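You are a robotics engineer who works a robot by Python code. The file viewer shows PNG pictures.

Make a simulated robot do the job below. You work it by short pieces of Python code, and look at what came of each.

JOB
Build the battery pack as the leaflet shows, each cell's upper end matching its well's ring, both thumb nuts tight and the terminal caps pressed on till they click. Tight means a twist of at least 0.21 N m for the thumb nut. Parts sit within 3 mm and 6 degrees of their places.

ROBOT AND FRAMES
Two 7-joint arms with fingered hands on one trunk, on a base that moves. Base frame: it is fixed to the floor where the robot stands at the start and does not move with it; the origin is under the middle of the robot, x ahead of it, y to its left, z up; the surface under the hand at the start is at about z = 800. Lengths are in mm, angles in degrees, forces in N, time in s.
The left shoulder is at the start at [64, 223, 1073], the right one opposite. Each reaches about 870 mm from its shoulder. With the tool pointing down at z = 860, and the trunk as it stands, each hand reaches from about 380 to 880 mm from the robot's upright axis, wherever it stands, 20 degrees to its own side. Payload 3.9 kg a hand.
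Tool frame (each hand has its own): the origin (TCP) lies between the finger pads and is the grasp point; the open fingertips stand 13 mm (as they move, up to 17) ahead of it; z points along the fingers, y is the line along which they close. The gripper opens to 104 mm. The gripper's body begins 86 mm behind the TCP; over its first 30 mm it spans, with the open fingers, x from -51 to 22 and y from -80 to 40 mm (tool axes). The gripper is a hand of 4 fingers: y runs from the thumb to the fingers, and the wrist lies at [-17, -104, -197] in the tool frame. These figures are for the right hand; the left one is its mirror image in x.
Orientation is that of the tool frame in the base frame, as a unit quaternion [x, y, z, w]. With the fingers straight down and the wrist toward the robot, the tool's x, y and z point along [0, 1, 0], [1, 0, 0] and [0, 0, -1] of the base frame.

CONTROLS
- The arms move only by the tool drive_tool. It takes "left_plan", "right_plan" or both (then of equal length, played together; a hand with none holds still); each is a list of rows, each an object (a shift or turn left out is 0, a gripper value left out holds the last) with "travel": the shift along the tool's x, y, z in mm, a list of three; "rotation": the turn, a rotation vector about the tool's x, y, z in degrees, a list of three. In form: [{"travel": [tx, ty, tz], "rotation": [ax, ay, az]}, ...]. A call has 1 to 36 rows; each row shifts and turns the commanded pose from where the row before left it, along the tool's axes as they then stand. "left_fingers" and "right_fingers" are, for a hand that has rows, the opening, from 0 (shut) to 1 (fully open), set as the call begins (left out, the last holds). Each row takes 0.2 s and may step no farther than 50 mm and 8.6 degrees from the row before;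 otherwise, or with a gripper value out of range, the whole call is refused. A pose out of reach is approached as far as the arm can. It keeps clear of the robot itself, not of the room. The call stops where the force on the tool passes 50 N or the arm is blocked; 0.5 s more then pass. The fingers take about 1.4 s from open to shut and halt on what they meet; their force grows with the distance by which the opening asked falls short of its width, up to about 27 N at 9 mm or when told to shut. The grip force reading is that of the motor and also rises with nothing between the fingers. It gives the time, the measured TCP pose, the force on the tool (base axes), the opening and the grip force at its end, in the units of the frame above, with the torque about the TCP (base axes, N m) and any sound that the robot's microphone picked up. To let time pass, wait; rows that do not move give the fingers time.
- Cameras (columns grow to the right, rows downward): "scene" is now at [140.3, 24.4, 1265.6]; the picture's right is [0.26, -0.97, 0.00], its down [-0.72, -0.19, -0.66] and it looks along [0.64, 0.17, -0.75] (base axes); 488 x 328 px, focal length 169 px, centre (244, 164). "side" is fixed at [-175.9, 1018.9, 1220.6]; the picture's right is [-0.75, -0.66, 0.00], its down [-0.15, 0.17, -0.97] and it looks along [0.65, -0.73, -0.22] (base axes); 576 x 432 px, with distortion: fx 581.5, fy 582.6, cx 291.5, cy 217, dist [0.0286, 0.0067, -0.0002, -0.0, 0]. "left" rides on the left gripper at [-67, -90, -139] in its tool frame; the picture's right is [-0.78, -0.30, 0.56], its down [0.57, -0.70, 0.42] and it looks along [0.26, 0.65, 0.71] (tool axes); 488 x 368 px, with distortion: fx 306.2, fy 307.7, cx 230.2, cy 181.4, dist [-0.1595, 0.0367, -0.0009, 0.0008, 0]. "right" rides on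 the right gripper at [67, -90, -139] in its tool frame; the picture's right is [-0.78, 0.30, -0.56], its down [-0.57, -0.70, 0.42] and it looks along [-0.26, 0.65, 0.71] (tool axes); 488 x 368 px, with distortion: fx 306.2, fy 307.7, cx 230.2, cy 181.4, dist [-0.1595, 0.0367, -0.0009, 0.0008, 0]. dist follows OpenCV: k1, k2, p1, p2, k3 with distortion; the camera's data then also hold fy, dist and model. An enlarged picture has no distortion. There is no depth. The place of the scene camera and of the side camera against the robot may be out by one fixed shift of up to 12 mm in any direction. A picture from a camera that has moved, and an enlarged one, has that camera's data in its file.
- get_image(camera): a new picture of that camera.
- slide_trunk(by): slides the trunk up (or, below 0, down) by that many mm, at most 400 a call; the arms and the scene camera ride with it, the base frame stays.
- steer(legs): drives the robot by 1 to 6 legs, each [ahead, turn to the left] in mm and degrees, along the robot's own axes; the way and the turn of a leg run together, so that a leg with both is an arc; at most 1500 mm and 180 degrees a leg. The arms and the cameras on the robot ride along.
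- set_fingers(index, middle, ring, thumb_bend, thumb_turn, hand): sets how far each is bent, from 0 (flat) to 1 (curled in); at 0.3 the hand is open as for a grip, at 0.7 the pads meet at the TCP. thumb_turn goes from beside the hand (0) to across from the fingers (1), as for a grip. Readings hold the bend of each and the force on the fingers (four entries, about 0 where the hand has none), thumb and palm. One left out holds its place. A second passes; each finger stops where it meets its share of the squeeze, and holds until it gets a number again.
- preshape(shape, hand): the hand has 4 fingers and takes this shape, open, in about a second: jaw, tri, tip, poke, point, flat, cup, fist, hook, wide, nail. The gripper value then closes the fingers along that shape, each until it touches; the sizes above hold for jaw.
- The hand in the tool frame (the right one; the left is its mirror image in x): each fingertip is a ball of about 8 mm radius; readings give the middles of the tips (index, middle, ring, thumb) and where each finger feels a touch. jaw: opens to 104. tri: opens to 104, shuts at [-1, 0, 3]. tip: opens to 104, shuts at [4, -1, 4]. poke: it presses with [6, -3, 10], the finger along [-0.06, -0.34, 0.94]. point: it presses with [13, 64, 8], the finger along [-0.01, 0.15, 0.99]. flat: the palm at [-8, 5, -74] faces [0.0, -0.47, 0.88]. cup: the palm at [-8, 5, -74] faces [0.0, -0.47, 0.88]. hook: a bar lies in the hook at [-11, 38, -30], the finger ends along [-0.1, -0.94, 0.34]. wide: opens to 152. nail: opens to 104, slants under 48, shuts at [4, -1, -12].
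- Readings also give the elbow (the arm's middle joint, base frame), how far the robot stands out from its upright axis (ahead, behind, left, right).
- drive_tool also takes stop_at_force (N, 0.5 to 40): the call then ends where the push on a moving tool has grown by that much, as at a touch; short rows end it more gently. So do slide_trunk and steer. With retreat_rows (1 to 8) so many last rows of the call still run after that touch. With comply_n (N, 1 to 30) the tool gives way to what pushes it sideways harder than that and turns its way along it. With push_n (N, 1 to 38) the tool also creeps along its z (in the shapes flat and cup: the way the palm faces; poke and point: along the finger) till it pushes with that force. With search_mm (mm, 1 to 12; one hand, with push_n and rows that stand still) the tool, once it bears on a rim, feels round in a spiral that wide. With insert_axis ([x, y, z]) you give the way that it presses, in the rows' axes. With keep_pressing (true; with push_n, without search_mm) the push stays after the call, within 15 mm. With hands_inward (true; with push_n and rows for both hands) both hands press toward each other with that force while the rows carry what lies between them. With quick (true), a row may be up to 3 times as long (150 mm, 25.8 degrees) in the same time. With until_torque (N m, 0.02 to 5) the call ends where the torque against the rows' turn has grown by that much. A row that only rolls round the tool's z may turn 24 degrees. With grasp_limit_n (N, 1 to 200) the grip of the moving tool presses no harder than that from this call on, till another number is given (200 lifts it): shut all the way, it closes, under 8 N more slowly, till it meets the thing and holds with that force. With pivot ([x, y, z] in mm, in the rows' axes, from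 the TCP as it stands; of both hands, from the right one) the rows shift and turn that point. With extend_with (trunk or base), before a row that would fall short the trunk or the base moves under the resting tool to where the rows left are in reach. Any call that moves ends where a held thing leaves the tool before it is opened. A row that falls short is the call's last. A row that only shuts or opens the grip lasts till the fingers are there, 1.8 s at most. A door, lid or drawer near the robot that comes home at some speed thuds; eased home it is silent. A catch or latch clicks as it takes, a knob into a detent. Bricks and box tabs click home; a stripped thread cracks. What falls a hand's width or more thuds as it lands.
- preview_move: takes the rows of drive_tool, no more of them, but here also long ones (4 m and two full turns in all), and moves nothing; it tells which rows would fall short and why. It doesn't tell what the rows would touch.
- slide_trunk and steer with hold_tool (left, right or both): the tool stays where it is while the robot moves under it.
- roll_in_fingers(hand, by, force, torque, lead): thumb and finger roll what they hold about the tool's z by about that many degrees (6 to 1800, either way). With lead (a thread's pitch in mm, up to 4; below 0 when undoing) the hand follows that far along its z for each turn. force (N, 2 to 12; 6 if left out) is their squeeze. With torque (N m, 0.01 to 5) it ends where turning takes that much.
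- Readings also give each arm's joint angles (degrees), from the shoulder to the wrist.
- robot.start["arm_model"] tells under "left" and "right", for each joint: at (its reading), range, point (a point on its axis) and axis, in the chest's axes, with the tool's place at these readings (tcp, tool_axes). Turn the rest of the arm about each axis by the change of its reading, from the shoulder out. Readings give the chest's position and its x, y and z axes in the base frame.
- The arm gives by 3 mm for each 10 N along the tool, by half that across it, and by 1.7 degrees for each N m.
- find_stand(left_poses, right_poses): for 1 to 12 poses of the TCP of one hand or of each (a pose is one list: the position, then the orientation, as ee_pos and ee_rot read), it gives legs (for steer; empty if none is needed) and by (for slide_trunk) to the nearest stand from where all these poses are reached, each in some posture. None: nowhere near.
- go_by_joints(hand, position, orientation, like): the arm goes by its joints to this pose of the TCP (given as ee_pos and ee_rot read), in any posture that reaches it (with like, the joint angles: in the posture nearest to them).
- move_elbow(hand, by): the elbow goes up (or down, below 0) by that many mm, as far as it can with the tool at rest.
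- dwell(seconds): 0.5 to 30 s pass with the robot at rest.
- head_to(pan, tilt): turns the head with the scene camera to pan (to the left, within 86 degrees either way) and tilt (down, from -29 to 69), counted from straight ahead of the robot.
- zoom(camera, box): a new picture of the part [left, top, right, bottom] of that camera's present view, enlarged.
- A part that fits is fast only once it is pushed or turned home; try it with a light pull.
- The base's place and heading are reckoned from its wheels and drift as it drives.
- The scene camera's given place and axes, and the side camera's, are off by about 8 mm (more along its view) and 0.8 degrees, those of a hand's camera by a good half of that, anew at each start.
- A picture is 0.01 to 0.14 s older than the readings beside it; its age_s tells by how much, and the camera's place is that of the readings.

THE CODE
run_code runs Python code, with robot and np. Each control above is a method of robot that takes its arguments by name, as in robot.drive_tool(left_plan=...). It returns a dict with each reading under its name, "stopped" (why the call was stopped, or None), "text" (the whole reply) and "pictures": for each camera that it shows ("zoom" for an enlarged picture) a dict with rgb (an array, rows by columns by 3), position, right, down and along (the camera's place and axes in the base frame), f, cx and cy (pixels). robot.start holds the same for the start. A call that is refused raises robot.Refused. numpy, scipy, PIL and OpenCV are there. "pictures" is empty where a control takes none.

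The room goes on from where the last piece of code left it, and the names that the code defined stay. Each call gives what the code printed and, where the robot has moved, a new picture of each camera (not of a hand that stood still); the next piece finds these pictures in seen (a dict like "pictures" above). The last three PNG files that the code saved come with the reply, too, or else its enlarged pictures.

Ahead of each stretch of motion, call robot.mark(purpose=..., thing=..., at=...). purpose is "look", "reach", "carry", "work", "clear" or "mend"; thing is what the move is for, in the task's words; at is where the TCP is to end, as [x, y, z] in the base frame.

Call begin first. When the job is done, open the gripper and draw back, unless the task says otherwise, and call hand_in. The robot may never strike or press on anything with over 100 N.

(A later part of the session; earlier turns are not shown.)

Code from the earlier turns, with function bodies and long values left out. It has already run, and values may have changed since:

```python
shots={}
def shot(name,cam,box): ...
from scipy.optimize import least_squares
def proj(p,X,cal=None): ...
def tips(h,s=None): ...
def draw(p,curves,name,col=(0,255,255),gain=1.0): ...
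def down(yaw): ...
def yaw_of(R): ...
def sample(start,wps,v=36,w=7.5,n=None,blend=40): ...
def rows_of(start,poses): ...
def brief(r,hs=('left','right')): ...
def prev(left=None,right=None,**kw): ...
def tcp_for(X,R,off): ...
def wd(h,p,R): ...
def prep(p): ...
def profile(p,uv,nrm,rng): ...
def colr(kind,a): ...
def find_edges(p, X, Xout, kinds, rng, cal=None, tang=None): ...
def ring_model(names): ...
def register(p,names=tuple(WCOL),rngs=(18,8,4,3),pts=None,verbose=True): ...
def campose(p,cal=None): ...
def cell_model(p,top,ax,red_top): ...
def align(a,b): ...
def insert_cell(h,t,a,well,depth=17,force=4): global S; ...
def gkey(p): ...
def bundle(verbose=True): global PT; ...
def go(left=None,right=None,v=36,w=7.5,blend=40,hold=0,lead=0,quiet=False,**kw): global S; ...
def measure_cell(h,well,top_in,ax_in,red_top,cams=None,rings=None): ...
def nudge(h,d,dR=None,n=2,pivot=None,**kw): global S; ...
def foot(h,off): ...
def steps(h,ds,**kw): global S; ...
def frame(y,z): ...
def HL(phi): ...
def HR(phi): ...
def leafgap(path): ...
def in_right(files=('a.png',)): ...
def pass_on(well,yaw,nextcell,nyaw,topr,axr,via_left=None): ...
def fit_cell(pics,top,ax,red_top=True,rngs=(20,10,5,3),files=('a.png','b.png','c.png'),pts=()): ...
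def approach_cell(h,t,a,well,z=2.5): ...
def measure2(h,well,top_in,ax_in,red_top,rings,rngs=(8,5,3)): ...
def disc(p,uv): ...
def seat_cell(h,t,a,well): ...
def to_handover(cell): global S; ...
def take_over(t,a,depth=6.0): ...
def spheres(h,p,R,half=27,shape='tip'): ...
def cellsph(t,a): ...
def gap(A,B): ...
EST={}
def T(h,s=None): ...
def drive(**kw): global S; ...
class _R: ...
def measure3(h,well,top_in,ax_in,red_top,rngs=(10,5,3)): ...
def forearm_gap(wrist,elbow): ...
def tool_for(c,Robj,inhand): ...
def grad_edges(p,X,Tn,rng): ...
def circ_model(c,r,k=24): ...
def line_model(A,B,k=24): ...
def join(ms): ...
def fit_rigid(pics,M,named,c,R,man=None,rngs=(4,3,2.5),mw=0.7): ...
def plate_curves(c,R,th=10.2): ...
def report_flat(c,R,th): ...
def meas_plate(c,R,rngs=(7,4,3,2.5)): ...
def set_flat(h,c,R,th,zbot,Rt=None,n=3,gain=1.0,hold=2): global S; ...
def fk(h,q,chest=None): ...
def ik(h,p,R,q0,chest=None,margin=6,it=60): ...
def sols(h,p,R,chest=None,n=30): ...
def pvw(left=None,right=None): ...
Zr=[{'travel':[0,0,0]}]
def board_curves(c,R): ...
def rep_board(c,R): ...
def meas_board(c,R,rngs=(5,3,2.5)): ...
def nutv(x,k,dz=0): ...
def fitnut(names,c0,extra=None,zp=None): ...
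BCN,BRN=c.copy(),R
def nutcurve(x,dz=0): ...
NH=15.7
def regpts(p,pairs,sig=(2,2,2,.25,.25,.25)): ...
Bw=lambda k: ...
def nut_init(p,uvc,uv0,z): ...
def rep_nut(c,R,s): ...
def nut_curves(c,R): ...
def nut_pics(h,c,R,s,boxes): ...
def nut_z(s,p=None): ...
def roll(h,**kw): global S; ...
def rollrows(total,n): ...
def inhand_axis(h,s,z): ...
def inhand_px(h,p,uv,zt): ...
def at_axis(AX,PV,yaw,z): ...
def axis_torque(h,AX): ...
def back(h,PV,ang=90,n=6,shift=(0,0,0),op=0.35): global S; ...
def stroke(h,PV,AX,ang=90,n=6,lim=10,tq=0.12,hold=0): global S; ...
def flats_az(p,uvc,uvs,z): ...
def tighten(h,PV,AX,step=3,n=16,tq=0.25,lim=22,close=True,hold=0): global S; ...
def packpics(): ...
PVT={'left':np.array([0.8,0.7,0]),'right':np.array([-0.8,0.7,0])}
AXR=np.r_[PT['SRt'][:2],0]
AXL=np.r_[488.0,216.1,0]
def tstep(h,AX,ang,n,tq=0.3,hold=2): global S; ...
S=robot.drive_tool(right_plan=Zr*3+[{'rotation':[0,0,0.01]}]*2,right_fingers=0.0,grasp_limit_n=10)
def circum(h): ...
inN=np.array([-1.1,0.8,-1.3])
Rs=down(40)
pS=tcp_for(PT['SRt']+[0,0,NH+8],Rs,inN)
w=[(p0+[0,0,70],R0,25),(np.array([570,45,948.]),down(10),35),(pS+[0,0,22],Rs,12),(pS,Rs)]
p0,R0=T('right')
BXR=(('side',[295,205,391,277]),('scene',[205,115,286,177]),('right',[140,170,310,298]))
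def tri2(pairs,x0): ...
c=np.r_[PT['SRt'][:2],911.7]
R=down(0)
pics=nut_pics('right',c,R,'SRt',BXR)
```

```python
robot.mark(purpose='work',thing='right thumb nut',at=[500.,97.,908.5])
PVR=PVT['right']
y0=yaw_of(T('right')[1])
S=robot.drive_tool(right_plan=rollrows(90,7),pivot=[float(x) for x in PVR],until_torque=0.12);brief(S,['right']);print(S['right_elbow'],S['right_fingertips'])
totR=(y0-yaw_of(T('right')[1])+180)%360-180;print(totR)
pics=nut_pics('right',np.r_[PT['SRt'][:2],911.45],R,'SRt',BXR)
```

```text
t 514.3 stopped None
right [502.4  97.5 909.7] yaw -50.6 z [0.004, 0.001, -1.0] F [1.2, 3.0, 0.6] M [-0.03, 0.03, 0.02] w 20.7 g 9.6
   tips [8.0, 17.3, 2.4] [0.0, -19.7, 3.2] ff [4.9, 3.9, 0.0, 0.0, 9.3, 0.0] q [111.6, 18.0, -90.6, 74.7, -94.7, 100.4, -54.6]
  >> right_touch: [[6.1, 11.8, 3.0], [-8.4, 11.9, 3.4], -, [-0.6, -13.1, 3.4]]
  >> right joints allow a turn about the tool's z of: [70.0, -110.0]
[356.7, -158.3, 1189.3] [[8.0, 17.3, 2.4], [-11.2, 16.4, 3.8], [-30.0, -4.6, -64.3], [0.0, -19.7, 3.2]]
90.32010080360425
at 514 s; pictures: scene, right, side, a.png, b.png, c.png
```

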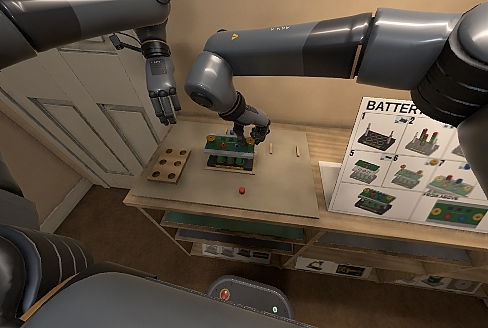

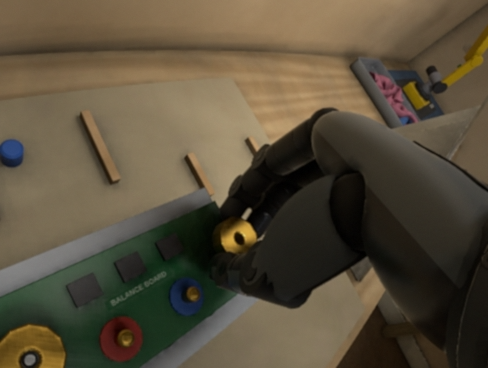

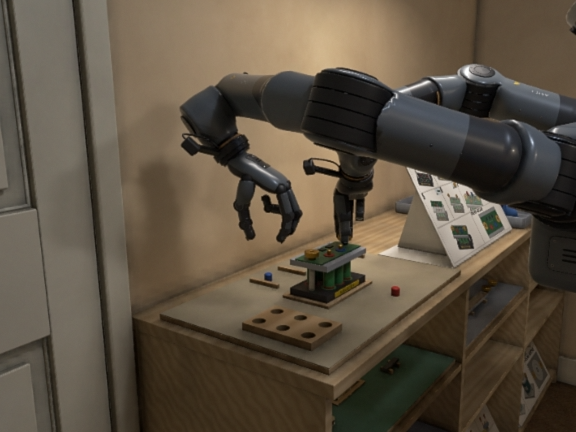

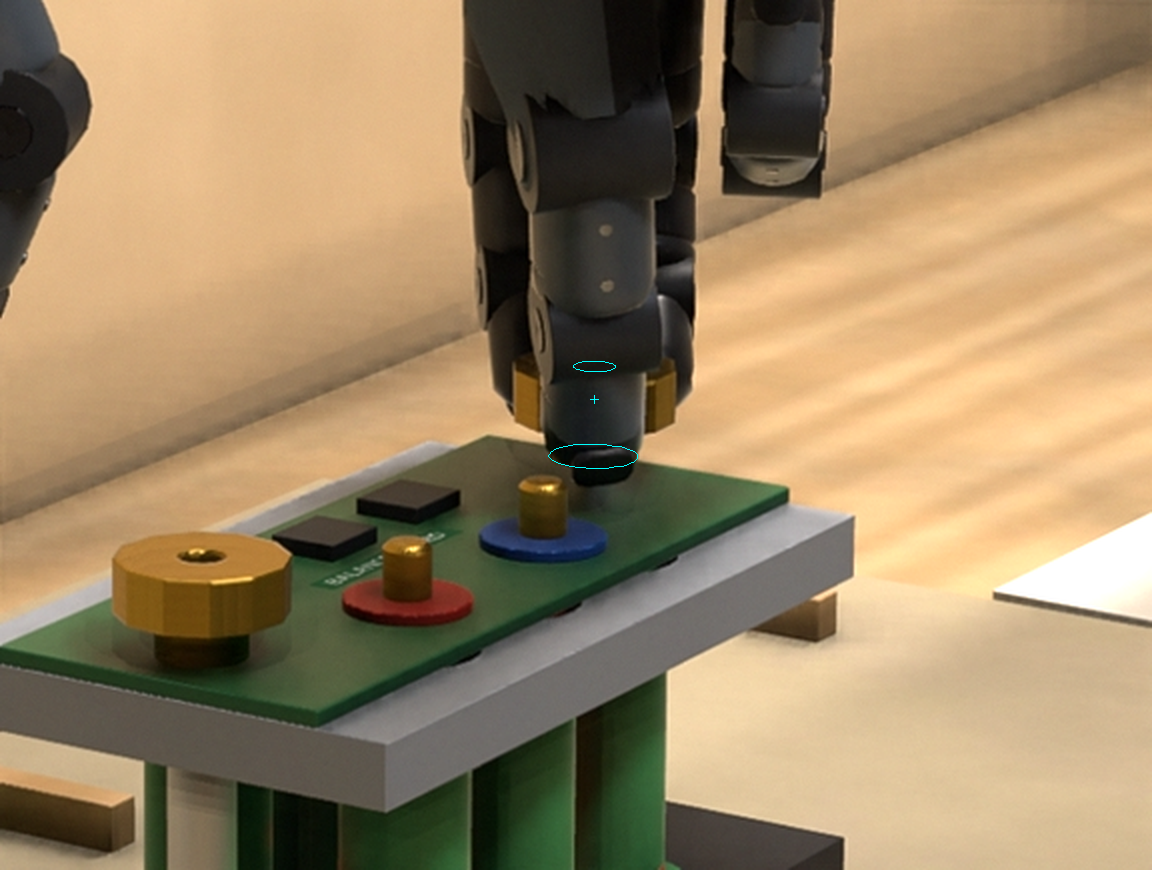

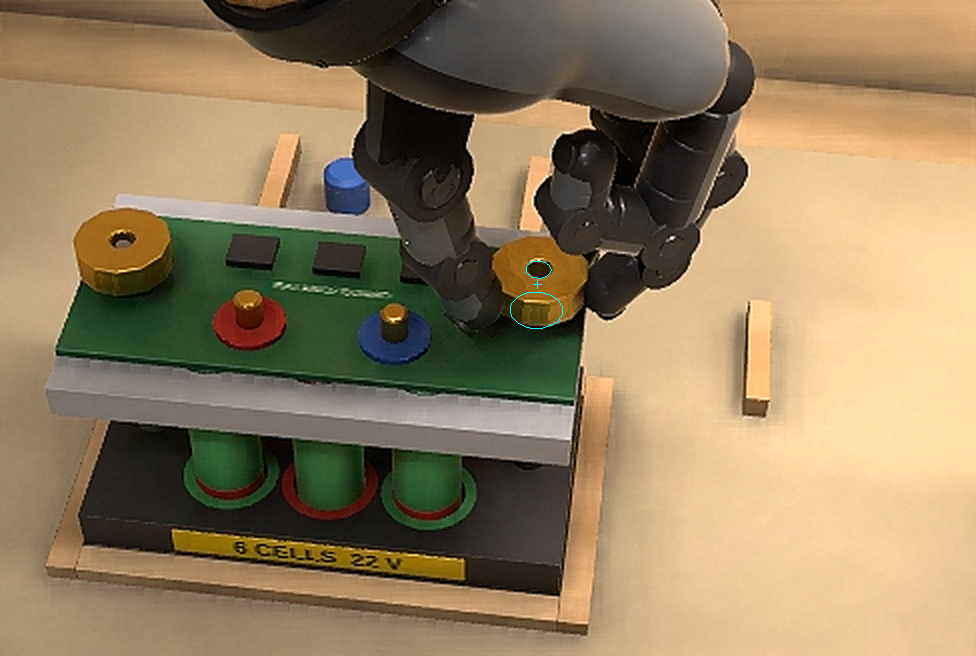

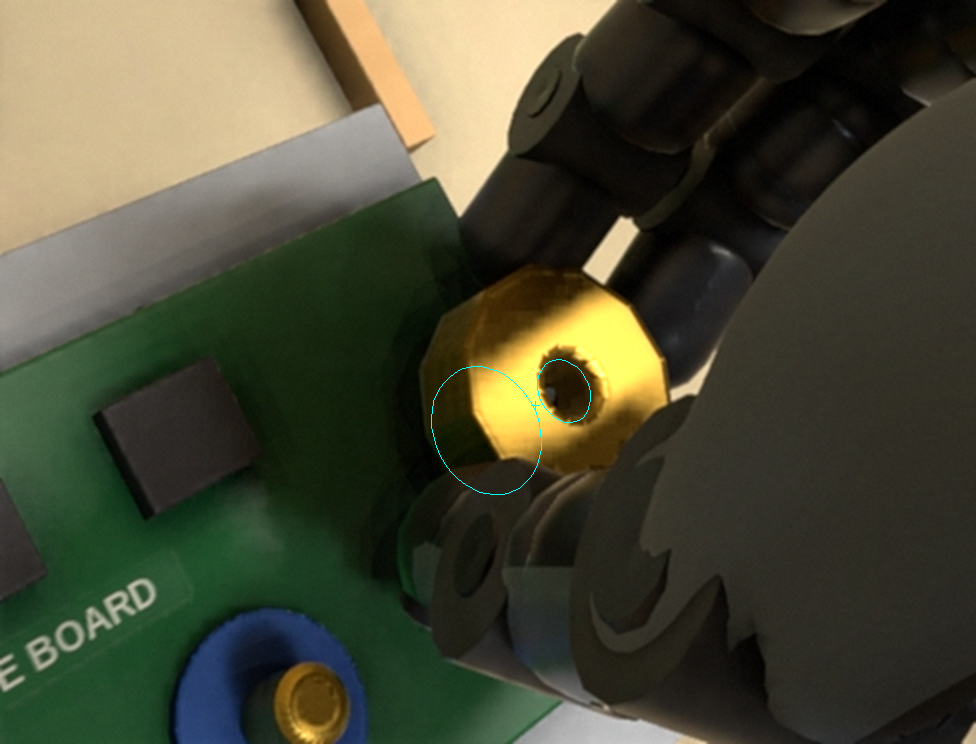

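```python
def ok_stroke(h,AX,d):
    return not(S['stopped'] or abs(d-90)>5 or axis_torque(h,AX)>0.1 or np.hypot(*S[h+'_force'][:2])>6 or S[h+'_gripper_width']<16)
for i in range(7):
    back('right',PVR,n=6,shift=(0,0,0.06),op=0.32)
    if max(S['right_finger forces'])>1: print('touch on return');break
    d=stroke('right',PVR,AXR,n=7,lim=10);totR+=d
    if not ok_stroke('right',AXR,d): break
print(totR,S['right_fingertips'],S.get('right_touch'))
pics=nut_pics('right',np.r_[PT['SRt'][:2],911.7-totR/360],R,'SRt',BXR)
```

```text
back: t 517.0 None [499.1  97.5 909. ] 39.8 F [-0.1, 0.1, 0.8] ff [0.1, 0.1, 0.0, 0.0, 0.0, 0.0] w 32.4
turn: t 519.6 None [500.9  98.2 909.6] turned 90.3 Mz 0.048 F [1.5, 0.3, -0.1] M [-0.01, 0.0, 0.05] w 20.5 g 9.8 []
   back: t 522.2 None [499.7  97.9 909.2] 40.1 F [-0.1, 0.4, -0.4] ff [0.0, 0.1, 0.0, 0.0, 0.0, 0.0] w 33.1
turn: t 524.6 None [500.7  98.2 909.4] turned 90.8 Mz 0.037 F [2.8, 0.9, 0.9] M [-0.01, -0.05, 0.04] w 19.6 g 9.9 []
   back: t 527.3 None [499.7  96.2 910.9] 39.7 F [-0.8, 0.7, -0.1] ff [0.1, 0.0, 0.1, 0.0, 0.0, 0.0] w 32.7
turn: t 530.2 None [500.5  99.  910.3] turned 89.9 Mz 0.009 F [0.8, -0.7, -0.7] M [-0.01, 0.01, 0.01] w 19.0 g 8.6 []
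   back: t 533.5 None [498.6  98.9 908.4] 39.8 F [-0.4, -0.1, 0.1] ff [0.0, 0.0, 0.0, 0.1, 0.0, 0.0] w 33.4
turn: t 536.0 None [501.9  97.5 908.5] turned 90.3 Mz 0.031 F [2.0, 2.0, 0.0] M [-0.01, -0.01, 0.03] w 20.8 g 9.7 []
   back: t 538.7 None [498.5  98.6 908.9] 39.9 F [0.3, -0.5, 0.0] ff [0.0, 0.0, 0.1, 0.0, 0.0, 0.0] w 33.4
turn: t 541.2 None [500.1  98.  909. ] turned 90.3 Mz 0.007 F [3.0, 0.6, -0.7] M [-0.01, 0.0, 0.01] w 19.3 g 8.5 []
   back: t 543.9 None [499.5  96.1 909.3] 40.1 F [0.7, 0.5, 0.5] ff [0.0, 0.0, 0.0, 0.0, 0.0, 0.0] w 31.5
turn: t 546.5 None [501.7  98.1 907.5] turned 90.6 Mz 0.047 F [2.7, 0.3, 1.0] M [-0.03, 0.03, 0.05] w 19.3 g 9.5 []
   back: t 549.2 None [499.8  97.1 909. ] 39.7 F [1.1, 0.3, 0.1] ff [0.0, 0.0, 0.0, 0.0, 0.0, 0.0] w 35.8
turn: t 551.9 None [501.9  98.2 908.7] turned 89.9 Mz 0.038 F [2.0, 0.2, 1.3] M [-0.01, 0.0, 0.04] w 21.9 g 6.9 []
722.4564870509201 [[7.9, 16.7, 3.3], [-11.1, 17.8, 3.6], [-30.1, -5.5, -64.1], [0.3, -18.7, 3.0]] [[4.7, 13.4, 3.1], [-9.4, 13.2, 3.8], None, [-0.6, -13.2, 2.4]]
at 552 s; pictures: scene, side, a.png, b.png, c.png
```

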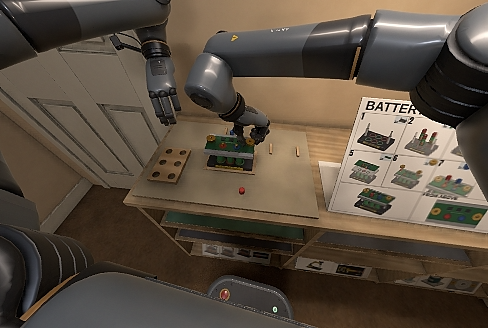

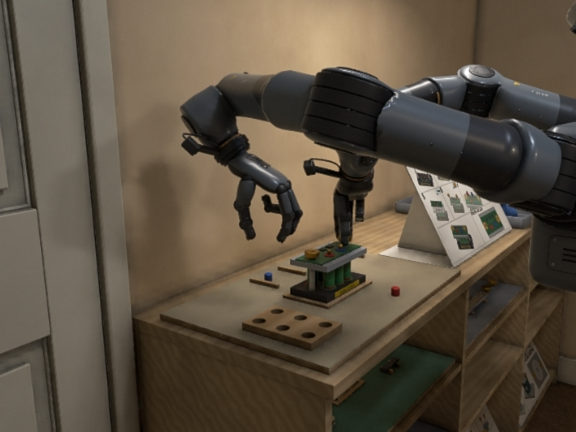

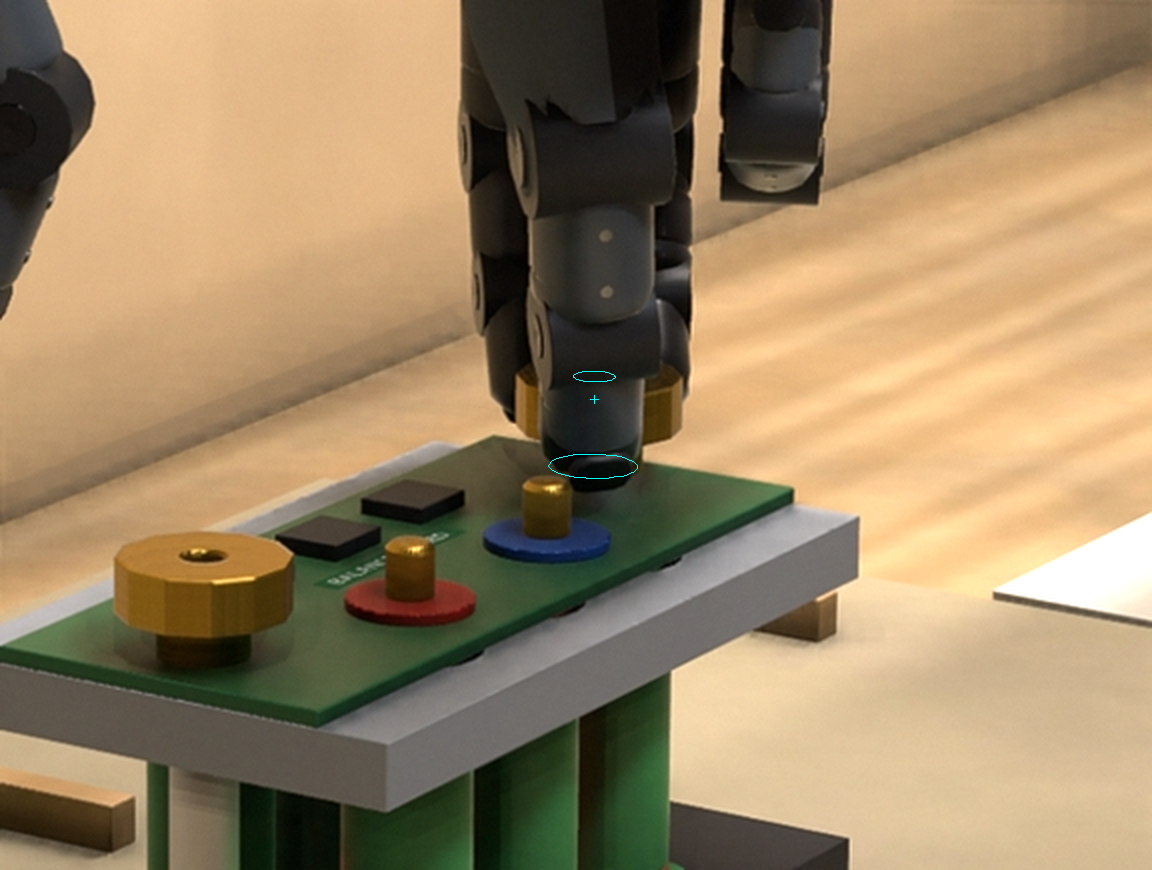

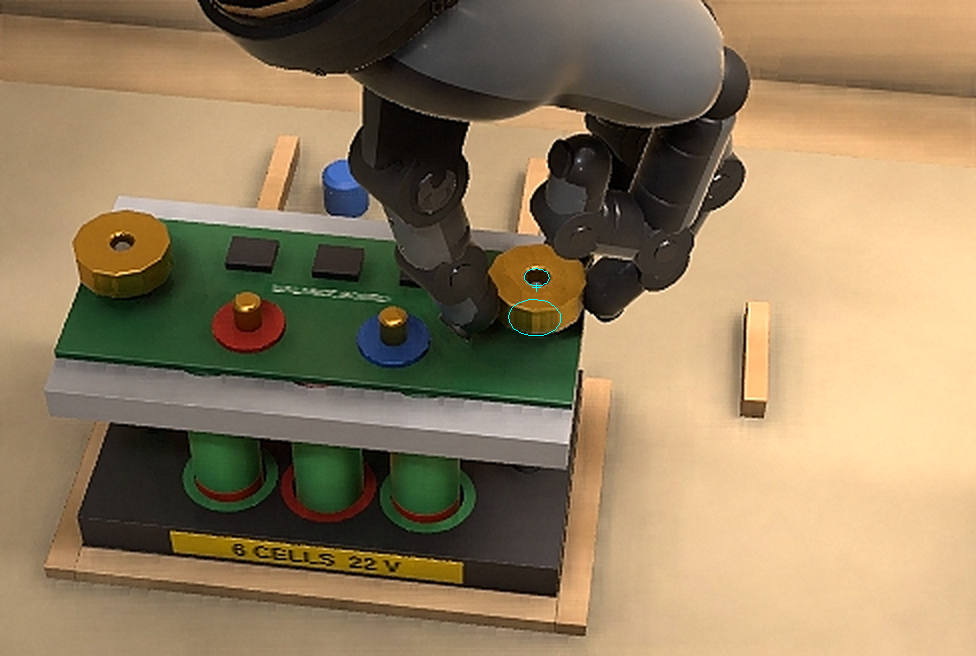

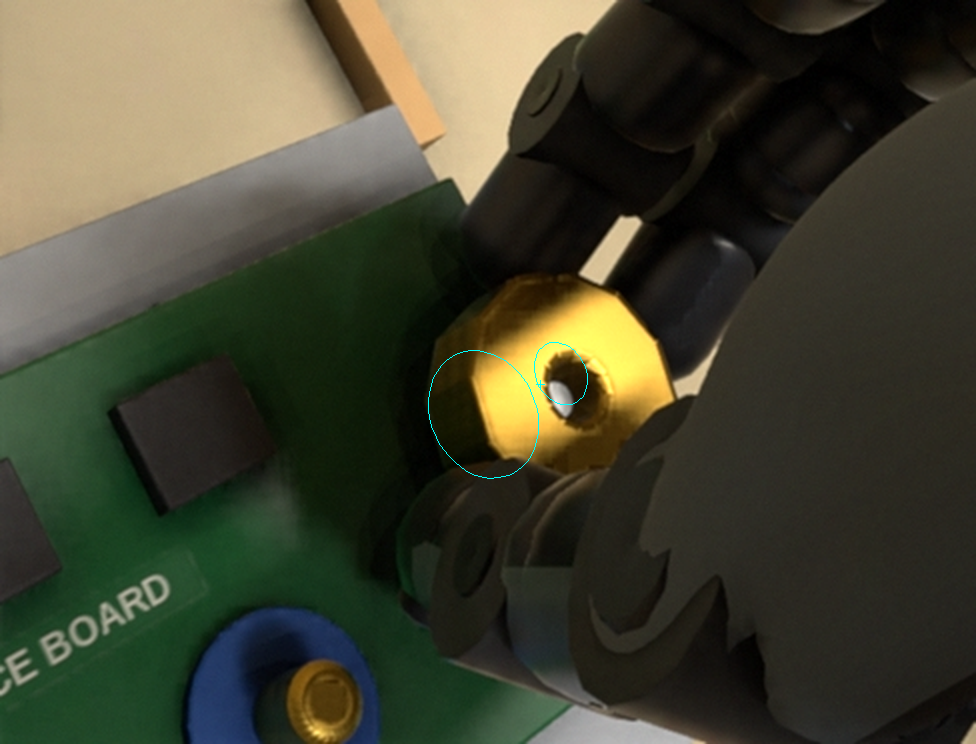

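```python
PVR=PVT['right']=np.array([-1.6,0.9,0])
for i in range(12):
    back('right',PVR,n=6,shift=(0,0,0.04),op=0.32)
    if max(S['right_finger forces'])>1: print('touch on return');break
    d=stroke('right',PVR,AXR,n=7 if totR<1400 else 13,lim=10,tq=0.12 if totR<1400 else 0.09);totR+=d
    if not ok_stroke('right',AXR,d): break
print(totR,S['right_fingertips'],S.get('right_touch'))
pics=nut_pics('right',np.r_[PT['SRt'][:2],907.55],R,'SRt',BXR)
```

```text
back: t 554.6 None [498.3  95.8 909. ] 39.9 F [1.0, 0.2, -0.5] ff [0.0, 0.0, 0.0, 0.0, 0.0, 0.0] w 33.1
turn: t 557.2 None [501.   97.8 910.3] turned 90.2 Mz 0.029 F [2.0, 2.0, -0.1] M [-0.03, 0.05, 0.03] w 22.6 g 10.0 []
   back: t 559.9 None [497.6  96.2 909.3] 39.9 F [0.0, 0.0, -0.3] ff [0.0, 0.1, 0.0, 0.0, 0.1, 0.1] w 32.3
turn: t 562.5 None [500.8  98.3 907.4] turned 90.4 Mz 0.046 F [3.1, 0.5, 0.1] M [0.0, -0.01, 0.05] w 19.3 g 9.6 []
   back: t 565.7 None [497.6  97.4 909.4] 39.9 F [-0.7, 0.2, -0.5] ff [0.0, 0.0, 0.0, 0.0, 0.0, 0.0] w 33.3
turn: t 568.2 None [501.7  97.6 909.7] turned 90.4 Mz 0.019 F [2.6, 0.7, 1.3] M [-0.03, 0.0, 0.02] w 17.3 g 10.4 []
   back: t 570.9 None [499.8  98.  910.5] 39.9 F [-0.2, 0.5, 0.4] ff [0.0, 0.1, 0.1, 0.1, 0.0, 0.0] w 33.1
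turn: t 573.3 None [501.1  98.3 909. ] turned 90.4 Mz 0.057 F [3.0, 2.4, -0.6] M [0.02, 0.01, 0.06] w 21.4 g 10.4 []
   back: t 576.0 None [497.8  95.2 909. ] 39.4 F [-1.0, -0.1, 0.9] ff [0.1, 0.0, 0.0, 0.1, 0.0, 0.0] w 33.2
turn: t 578.7 None [500.1  98.  908.4] turned 89.7 Mz 0.01 F [0.5, 0.0, 0.2] M [0.0, 0.0, 0.01] w 22.2 g 9.7 []
   back: t 581.6 None [499.3  96.4 908.5] 39.4 F [0.0, -0.5, 0.7] ff [0.1, 0.0, 0.1, 0.0, 0.1, 0.1] w 34.3
turn: t 584.1 None [500.4  98.8 909.3] turned 90.2 Mz 0.053 F [3.8, 1.7, 0.3] M [-0.02, 0.02, 0.06] w 21.9 g 9.9 []
   back: t 587.2 None [499.2  98.6 909.5] 39.8 F [0.6, 0.2, -0.9] ff [0.0, 0.0, 0.0, 0.1, 0.0, 0.0] w 33.7
turn: t 590.0 None [501.   97.5 908.2] turned 90.5 Mz 0.029 F [2.4, 1.3, 0.0] M [-0.03, -0.03, 0.03] w 18.1 g 10.2 []
   back: t 592.8 None [499.2  95.6 909.1] 39.8 F [-0.9, -0.1, -0.4] ff [0.0, 0.0, 0.0, 0.1, 0.0, 0.1] w 34.1
turn: t 595.4 None [502.2  98.  908.8] turned 90.4 Mz 0.013 F [3.7, -2.1, 1.1] M [-0.03, 0.01, 0.02] w 21.4 g 9.7 []
   back: t 598.4 None [498.1  97.3 908.7] 39.9 F [1.3, 0.8, 0.7] ff [0.1, 0.1, 0.0, 0.0, 0.0, 0.0] w 32.6
turn: t 602.2 None [503.2  98.6 908.1] turned 90.4 Mz 0.079 F [3.6, 2.1, 1.5] M [-0.03, -0.04, 0.08] w 18.9 g 10.0 []
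   back: t 605.7 None [498.7  97.7 910.4] 40.0 F [-0.1, 0.7, 0.0] ff [0.0, 0.1, 0.0, 0.1, 0.0, 0.0] w 33.3
turn: t 608.3 stopped in row 6 (right hand): the torque grew by the amount asked; the commanded pose is now the measured one [498.2 100.4 909.2] turned 26.0 Mz 0.071 F [-0.1, -0.2, 1.5] M [0.02, 0.0, 0.07] w 21.2 g 9.7 []
1561.1542862404176 [[7.6, 16.2, 4.1], [-11.1, 18.4, 3.6], [-29.5, -5.1, -63.8], [0.1, -18.8, 2.1]] [[4.6, 11.2, 4.5], [-9.1, 13.5, 3.5], None, [-0.6, -12.8, 1.5]]
at 608 s; pictures: scene, right, side, a.png, b.png, c.png
```

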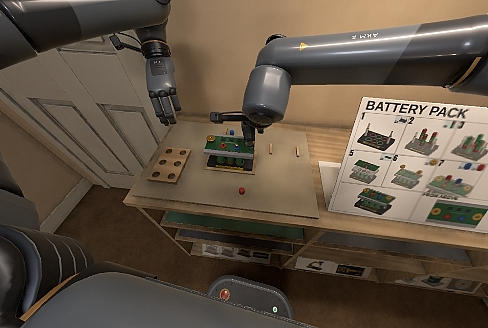

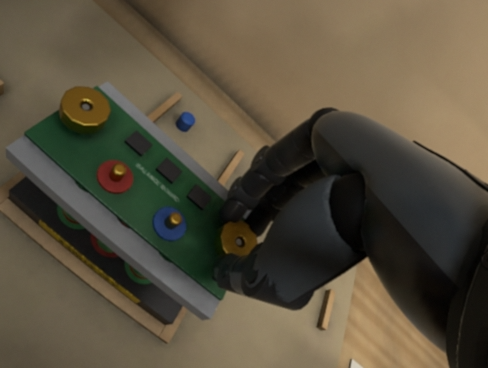

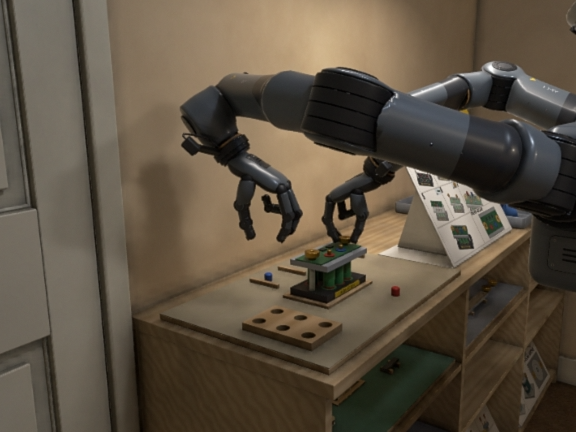

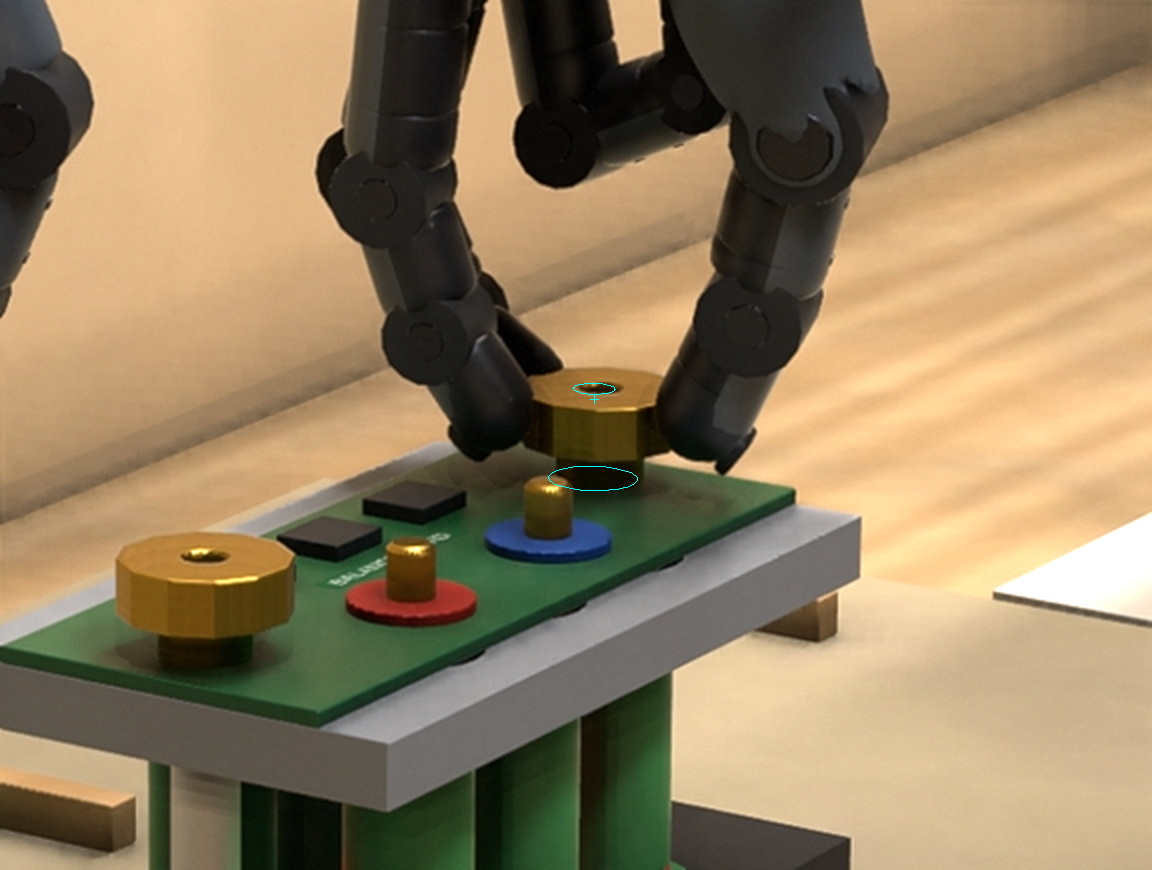

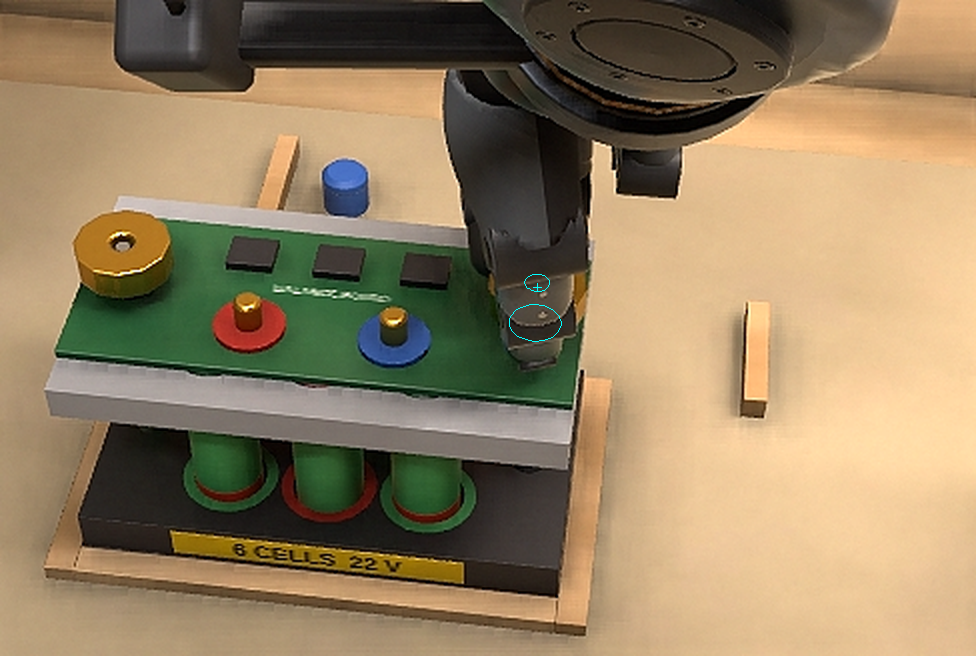

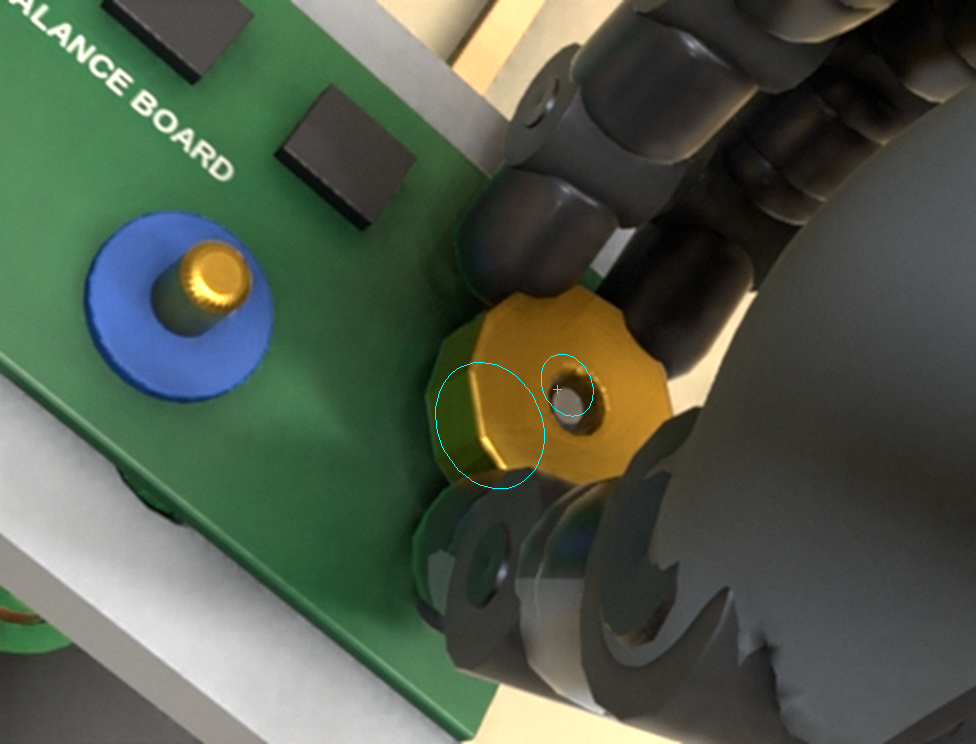

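```python
pr_=pics[2]
fa,qual=flats_az(pr_,(576,400),[(472,370),(483,440),(487,313),(579,285),(666,368)],907.4);print('flats',fa,qual)
ys=fa+6;ys=ys-30*round((ys-25)/30);print('start',ys)
AXR=np.r_[499.9,96.6,0];PVT['right']=np.array([-0.8,0.6,0])
wL=[(np.array([489,250,945.]),down(-156),25),at_axis(AXL,PVT['left'],-160,936.)+(10,),at_axis(AXL,PVT['left'],-160,921.)]
wR=[at_axis(AXR,PVT['right'],ys,907.0)]
pl=sample(T('left'),wL,v=24);pr=[T('right')]*2+sample(T('right'),wR,n=len(pl)-2)
print(len(pl),[int(gap(spheres('left',*a,half=25,shape='tri'),spheres('right',*b,half=25,shape='tri'))) for a,b in zip(pl,pr)])
robot.mark(purpose='reach',thing='battery pack (hold it down)',at=[488.,217.,904.])
S=robot.drive_tool(left_plan=rows_of(T('left'),pl)+Zr,right_plan=rows_of(T('right'),pr)+Zr,left_fingers=0.33,right_fingers=0.33);brief(S)
print(tips('left')-AXL,tips('right')-AXR)
p=shot('s0','left',[180,180,330,293]);draw(p,[np.r_[AXL[:2],907.5]],'a.png',gain=1.5)
p=shot('r0','right',[170,180,300,278]);draw(p,[np.r_[AXR[:2],907.5]],'b.png',gain=1.5)
p=shot('t0','side',[275,210,377,286]);draw(p,[],'c.png',gain=1.6)
```

```text
flats 16.89499774928013 0.9792099085363067
start 22.89499774928013
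8 [123, 108, 91, 76, 64, 53, 45, 45]
t 610.3 stopped None
left [488.5 218.5 919.6] yaw -159.8 z [0.0, -0.003, -1.0] F [-0.5, -0.2, -0.8] M [-0.01, 0.01, -0.02] w 33.5 g 0.1
   tips [-9.5, 24.2, 4.2] [0.5, -25.6, 2.8] ff [0.0, 0.0, 0.0, 0.0, 0.0, 0.0] q [93.4, 69.1, -85.0, 94.7, 138.7, -101.8, -114.2]
right [497.9  96.2 906.7] yaw 22.6 z [-0.003, -0.001, -1.0] F [0.2, -0.3, 0.8] M [0.0, 0.0, -0.01] w 34.9 g 0.1
   tips [9.4, 25.1, 4.1] [-0.8, -26.0, 3.1] ff [0.1, 0.0, 0.1, 0.0, 0.0, 0.1] q [104.9, 42.2, -87.8, 100.8, -105.0, 60.0, -113.6]
  >> left joints allow a turn about the tool's z of: [70.0, -140.0]
  >> right joints allow a turn about the tool's z of: [80.0, -30.0]
[[-25.49   2.95 915.39]
 [-18.78 -16.75 915.34]
 [ 18.13 -23.13 973.68]
 [ 24.7   10.76 916.79]] [[ 17.55  17.92 902.54]
 [ 25.13  -0.81 903.22]
 [  3.63 -31.23 961.1 ]
 [-25.71 -11.13 903.67]]
at 610 s; pictures: scene, right, left, side, a.png, b.png, c.png
```

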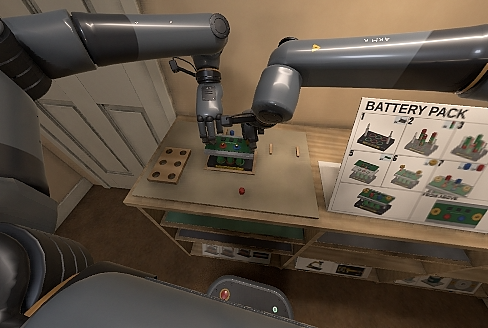

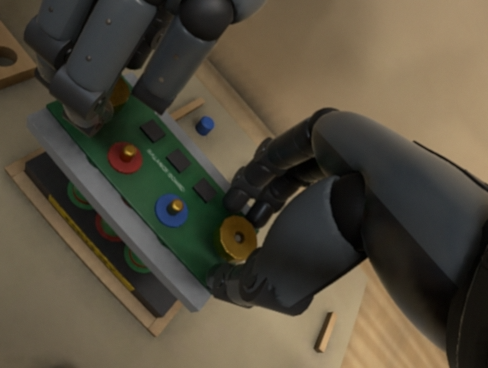

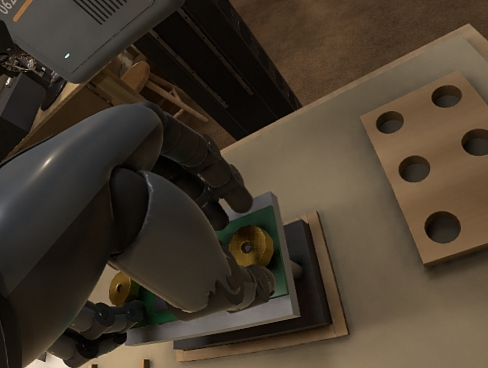

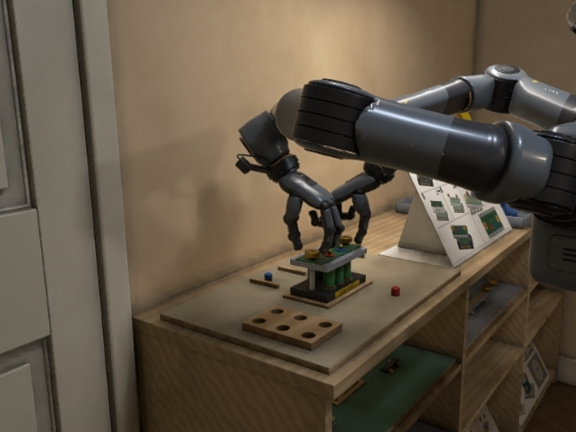

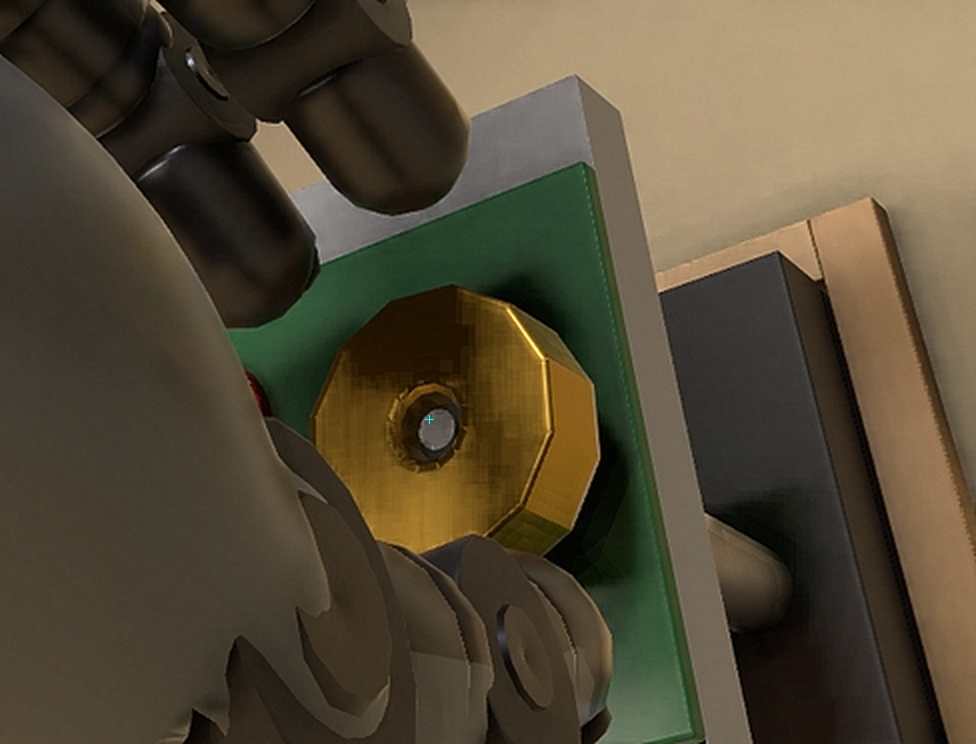

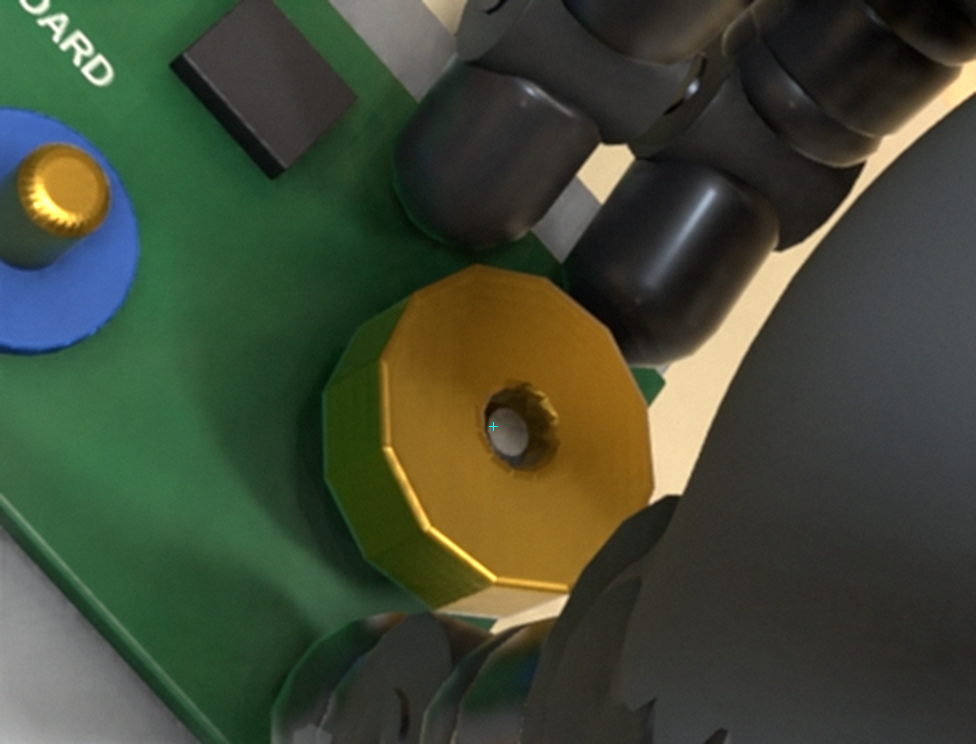

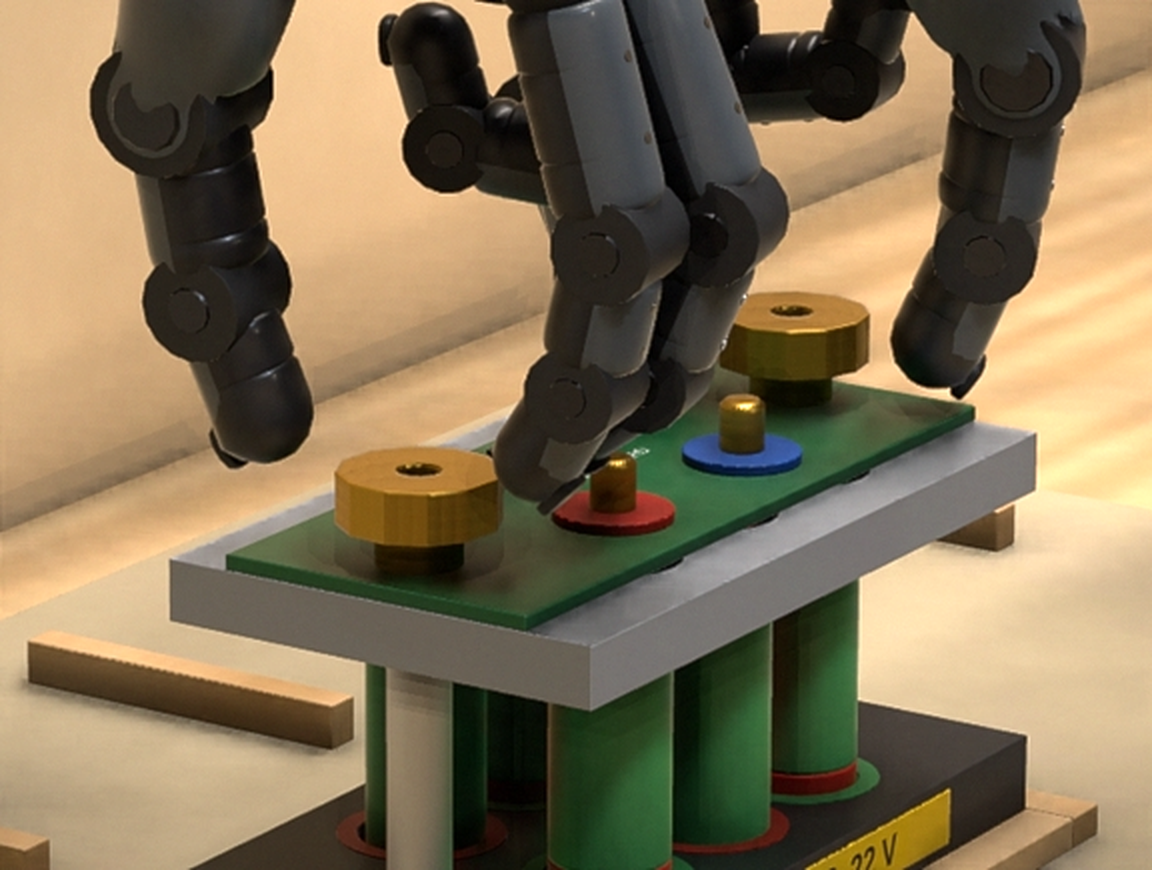

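```python
robot.mark(purpose='work',thing='battery pack (hold it down)',at=[488.,217.,904.])
steps('left',[[-0.2,-0.5,-4],[-0.1,-0.4,-5],[0,0,-3]])
S=robot.drive_tool(left_plan=[{'travel':[0,0,0]}]*4,push_n=14,keep_pressing=True);EST.clear();brief(S)
print(tips('right')-AXR)
p=shot('r0','right',[170,180,300,278]);draw(p,[np.r_[AXR[:2],907.5]],'b.png',gain=1.5)
p=shot('t0','side',[275,210,377,286]);draw(p,[],'c.png',gain=1.6)
print(flats_az(shots['r0'],(520,427),[(478,266),(546,280),(608,327),(646,398),(654,486),(566,588),(494,580),(428,528),(388,449),(383,362),(412,296)],907.4))
```

```text
t 611.4 stopped None
left [487.6 217.8 906.9] yaw -159.8 z [0.0, -0.003, -1.0] F [0.2, 0.4, 0.2] M [0.01, 0.02, -0.01] w 33.5 g 0.1
   tips [-9.5, 24.2, 4.2] [0.5, -25.6, 2.8] ff [0.0, 0.0, 0.0, 0.1, 0.0, 0.1] q [93.8, 69.0, -87.1, 95.2, 138.6, -100.1, -115.1]
  >> left joints allow a turn about the tool's z of: [70.0, -140.0]
t 612.3 stopped None
left [486.9 217.  903.8] yaw -159.8 z [0.011, 0.002, -1.0] F [-0.4, -0.4, 8.9] M [0.03, -0.1, -0.01] w 35.0 g 0.1
   tips [-8.9, 25.6, 2.9] [0.5, -25.6, 2.8] ff [0.7, 0.5, 0.0, 0.0, 0.3, 0.0] q [93.3, 68.9, -86.9, 95.6, 138.0, -99.5, -115.1]
right [497.4  96.3 908.5] yaw 22.4 z [-0.003, -0.001, -1.0] F [0.7, -0.1, 0.9] M [0.02, 0.0, 0.0] w 34.9 g 0.1
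   tips [9.4, 25.1, 4.1] [-0.8, -26.0, 3.1] ff [0.0, 0.0, 0.0, 0.0, 0.0, 0.0] q [105.0, 42.3, -87.7, 100.7, -104.9, 60.1, -113.7]
  >> left_touch: [[-8.0, 26.6, 11.8], [10.8, 22.1, 11.9], -, [-4.2, -30.1, 13.1]]
  >> left joints allow a turn about the tool's z of: [70.0, -140.0]
[[ 17.1   17.96 904.34]
 [ 24.63  -0.78 905.02]
 [  3.04 -31.15 962.9 ]
 [-26.24 -10.96 905.47]]
(np.float64(16.926180699520884), np.float64(0.9729737692301604))
at 614 s; pictures: scene, left, side, b.png, c.png
```

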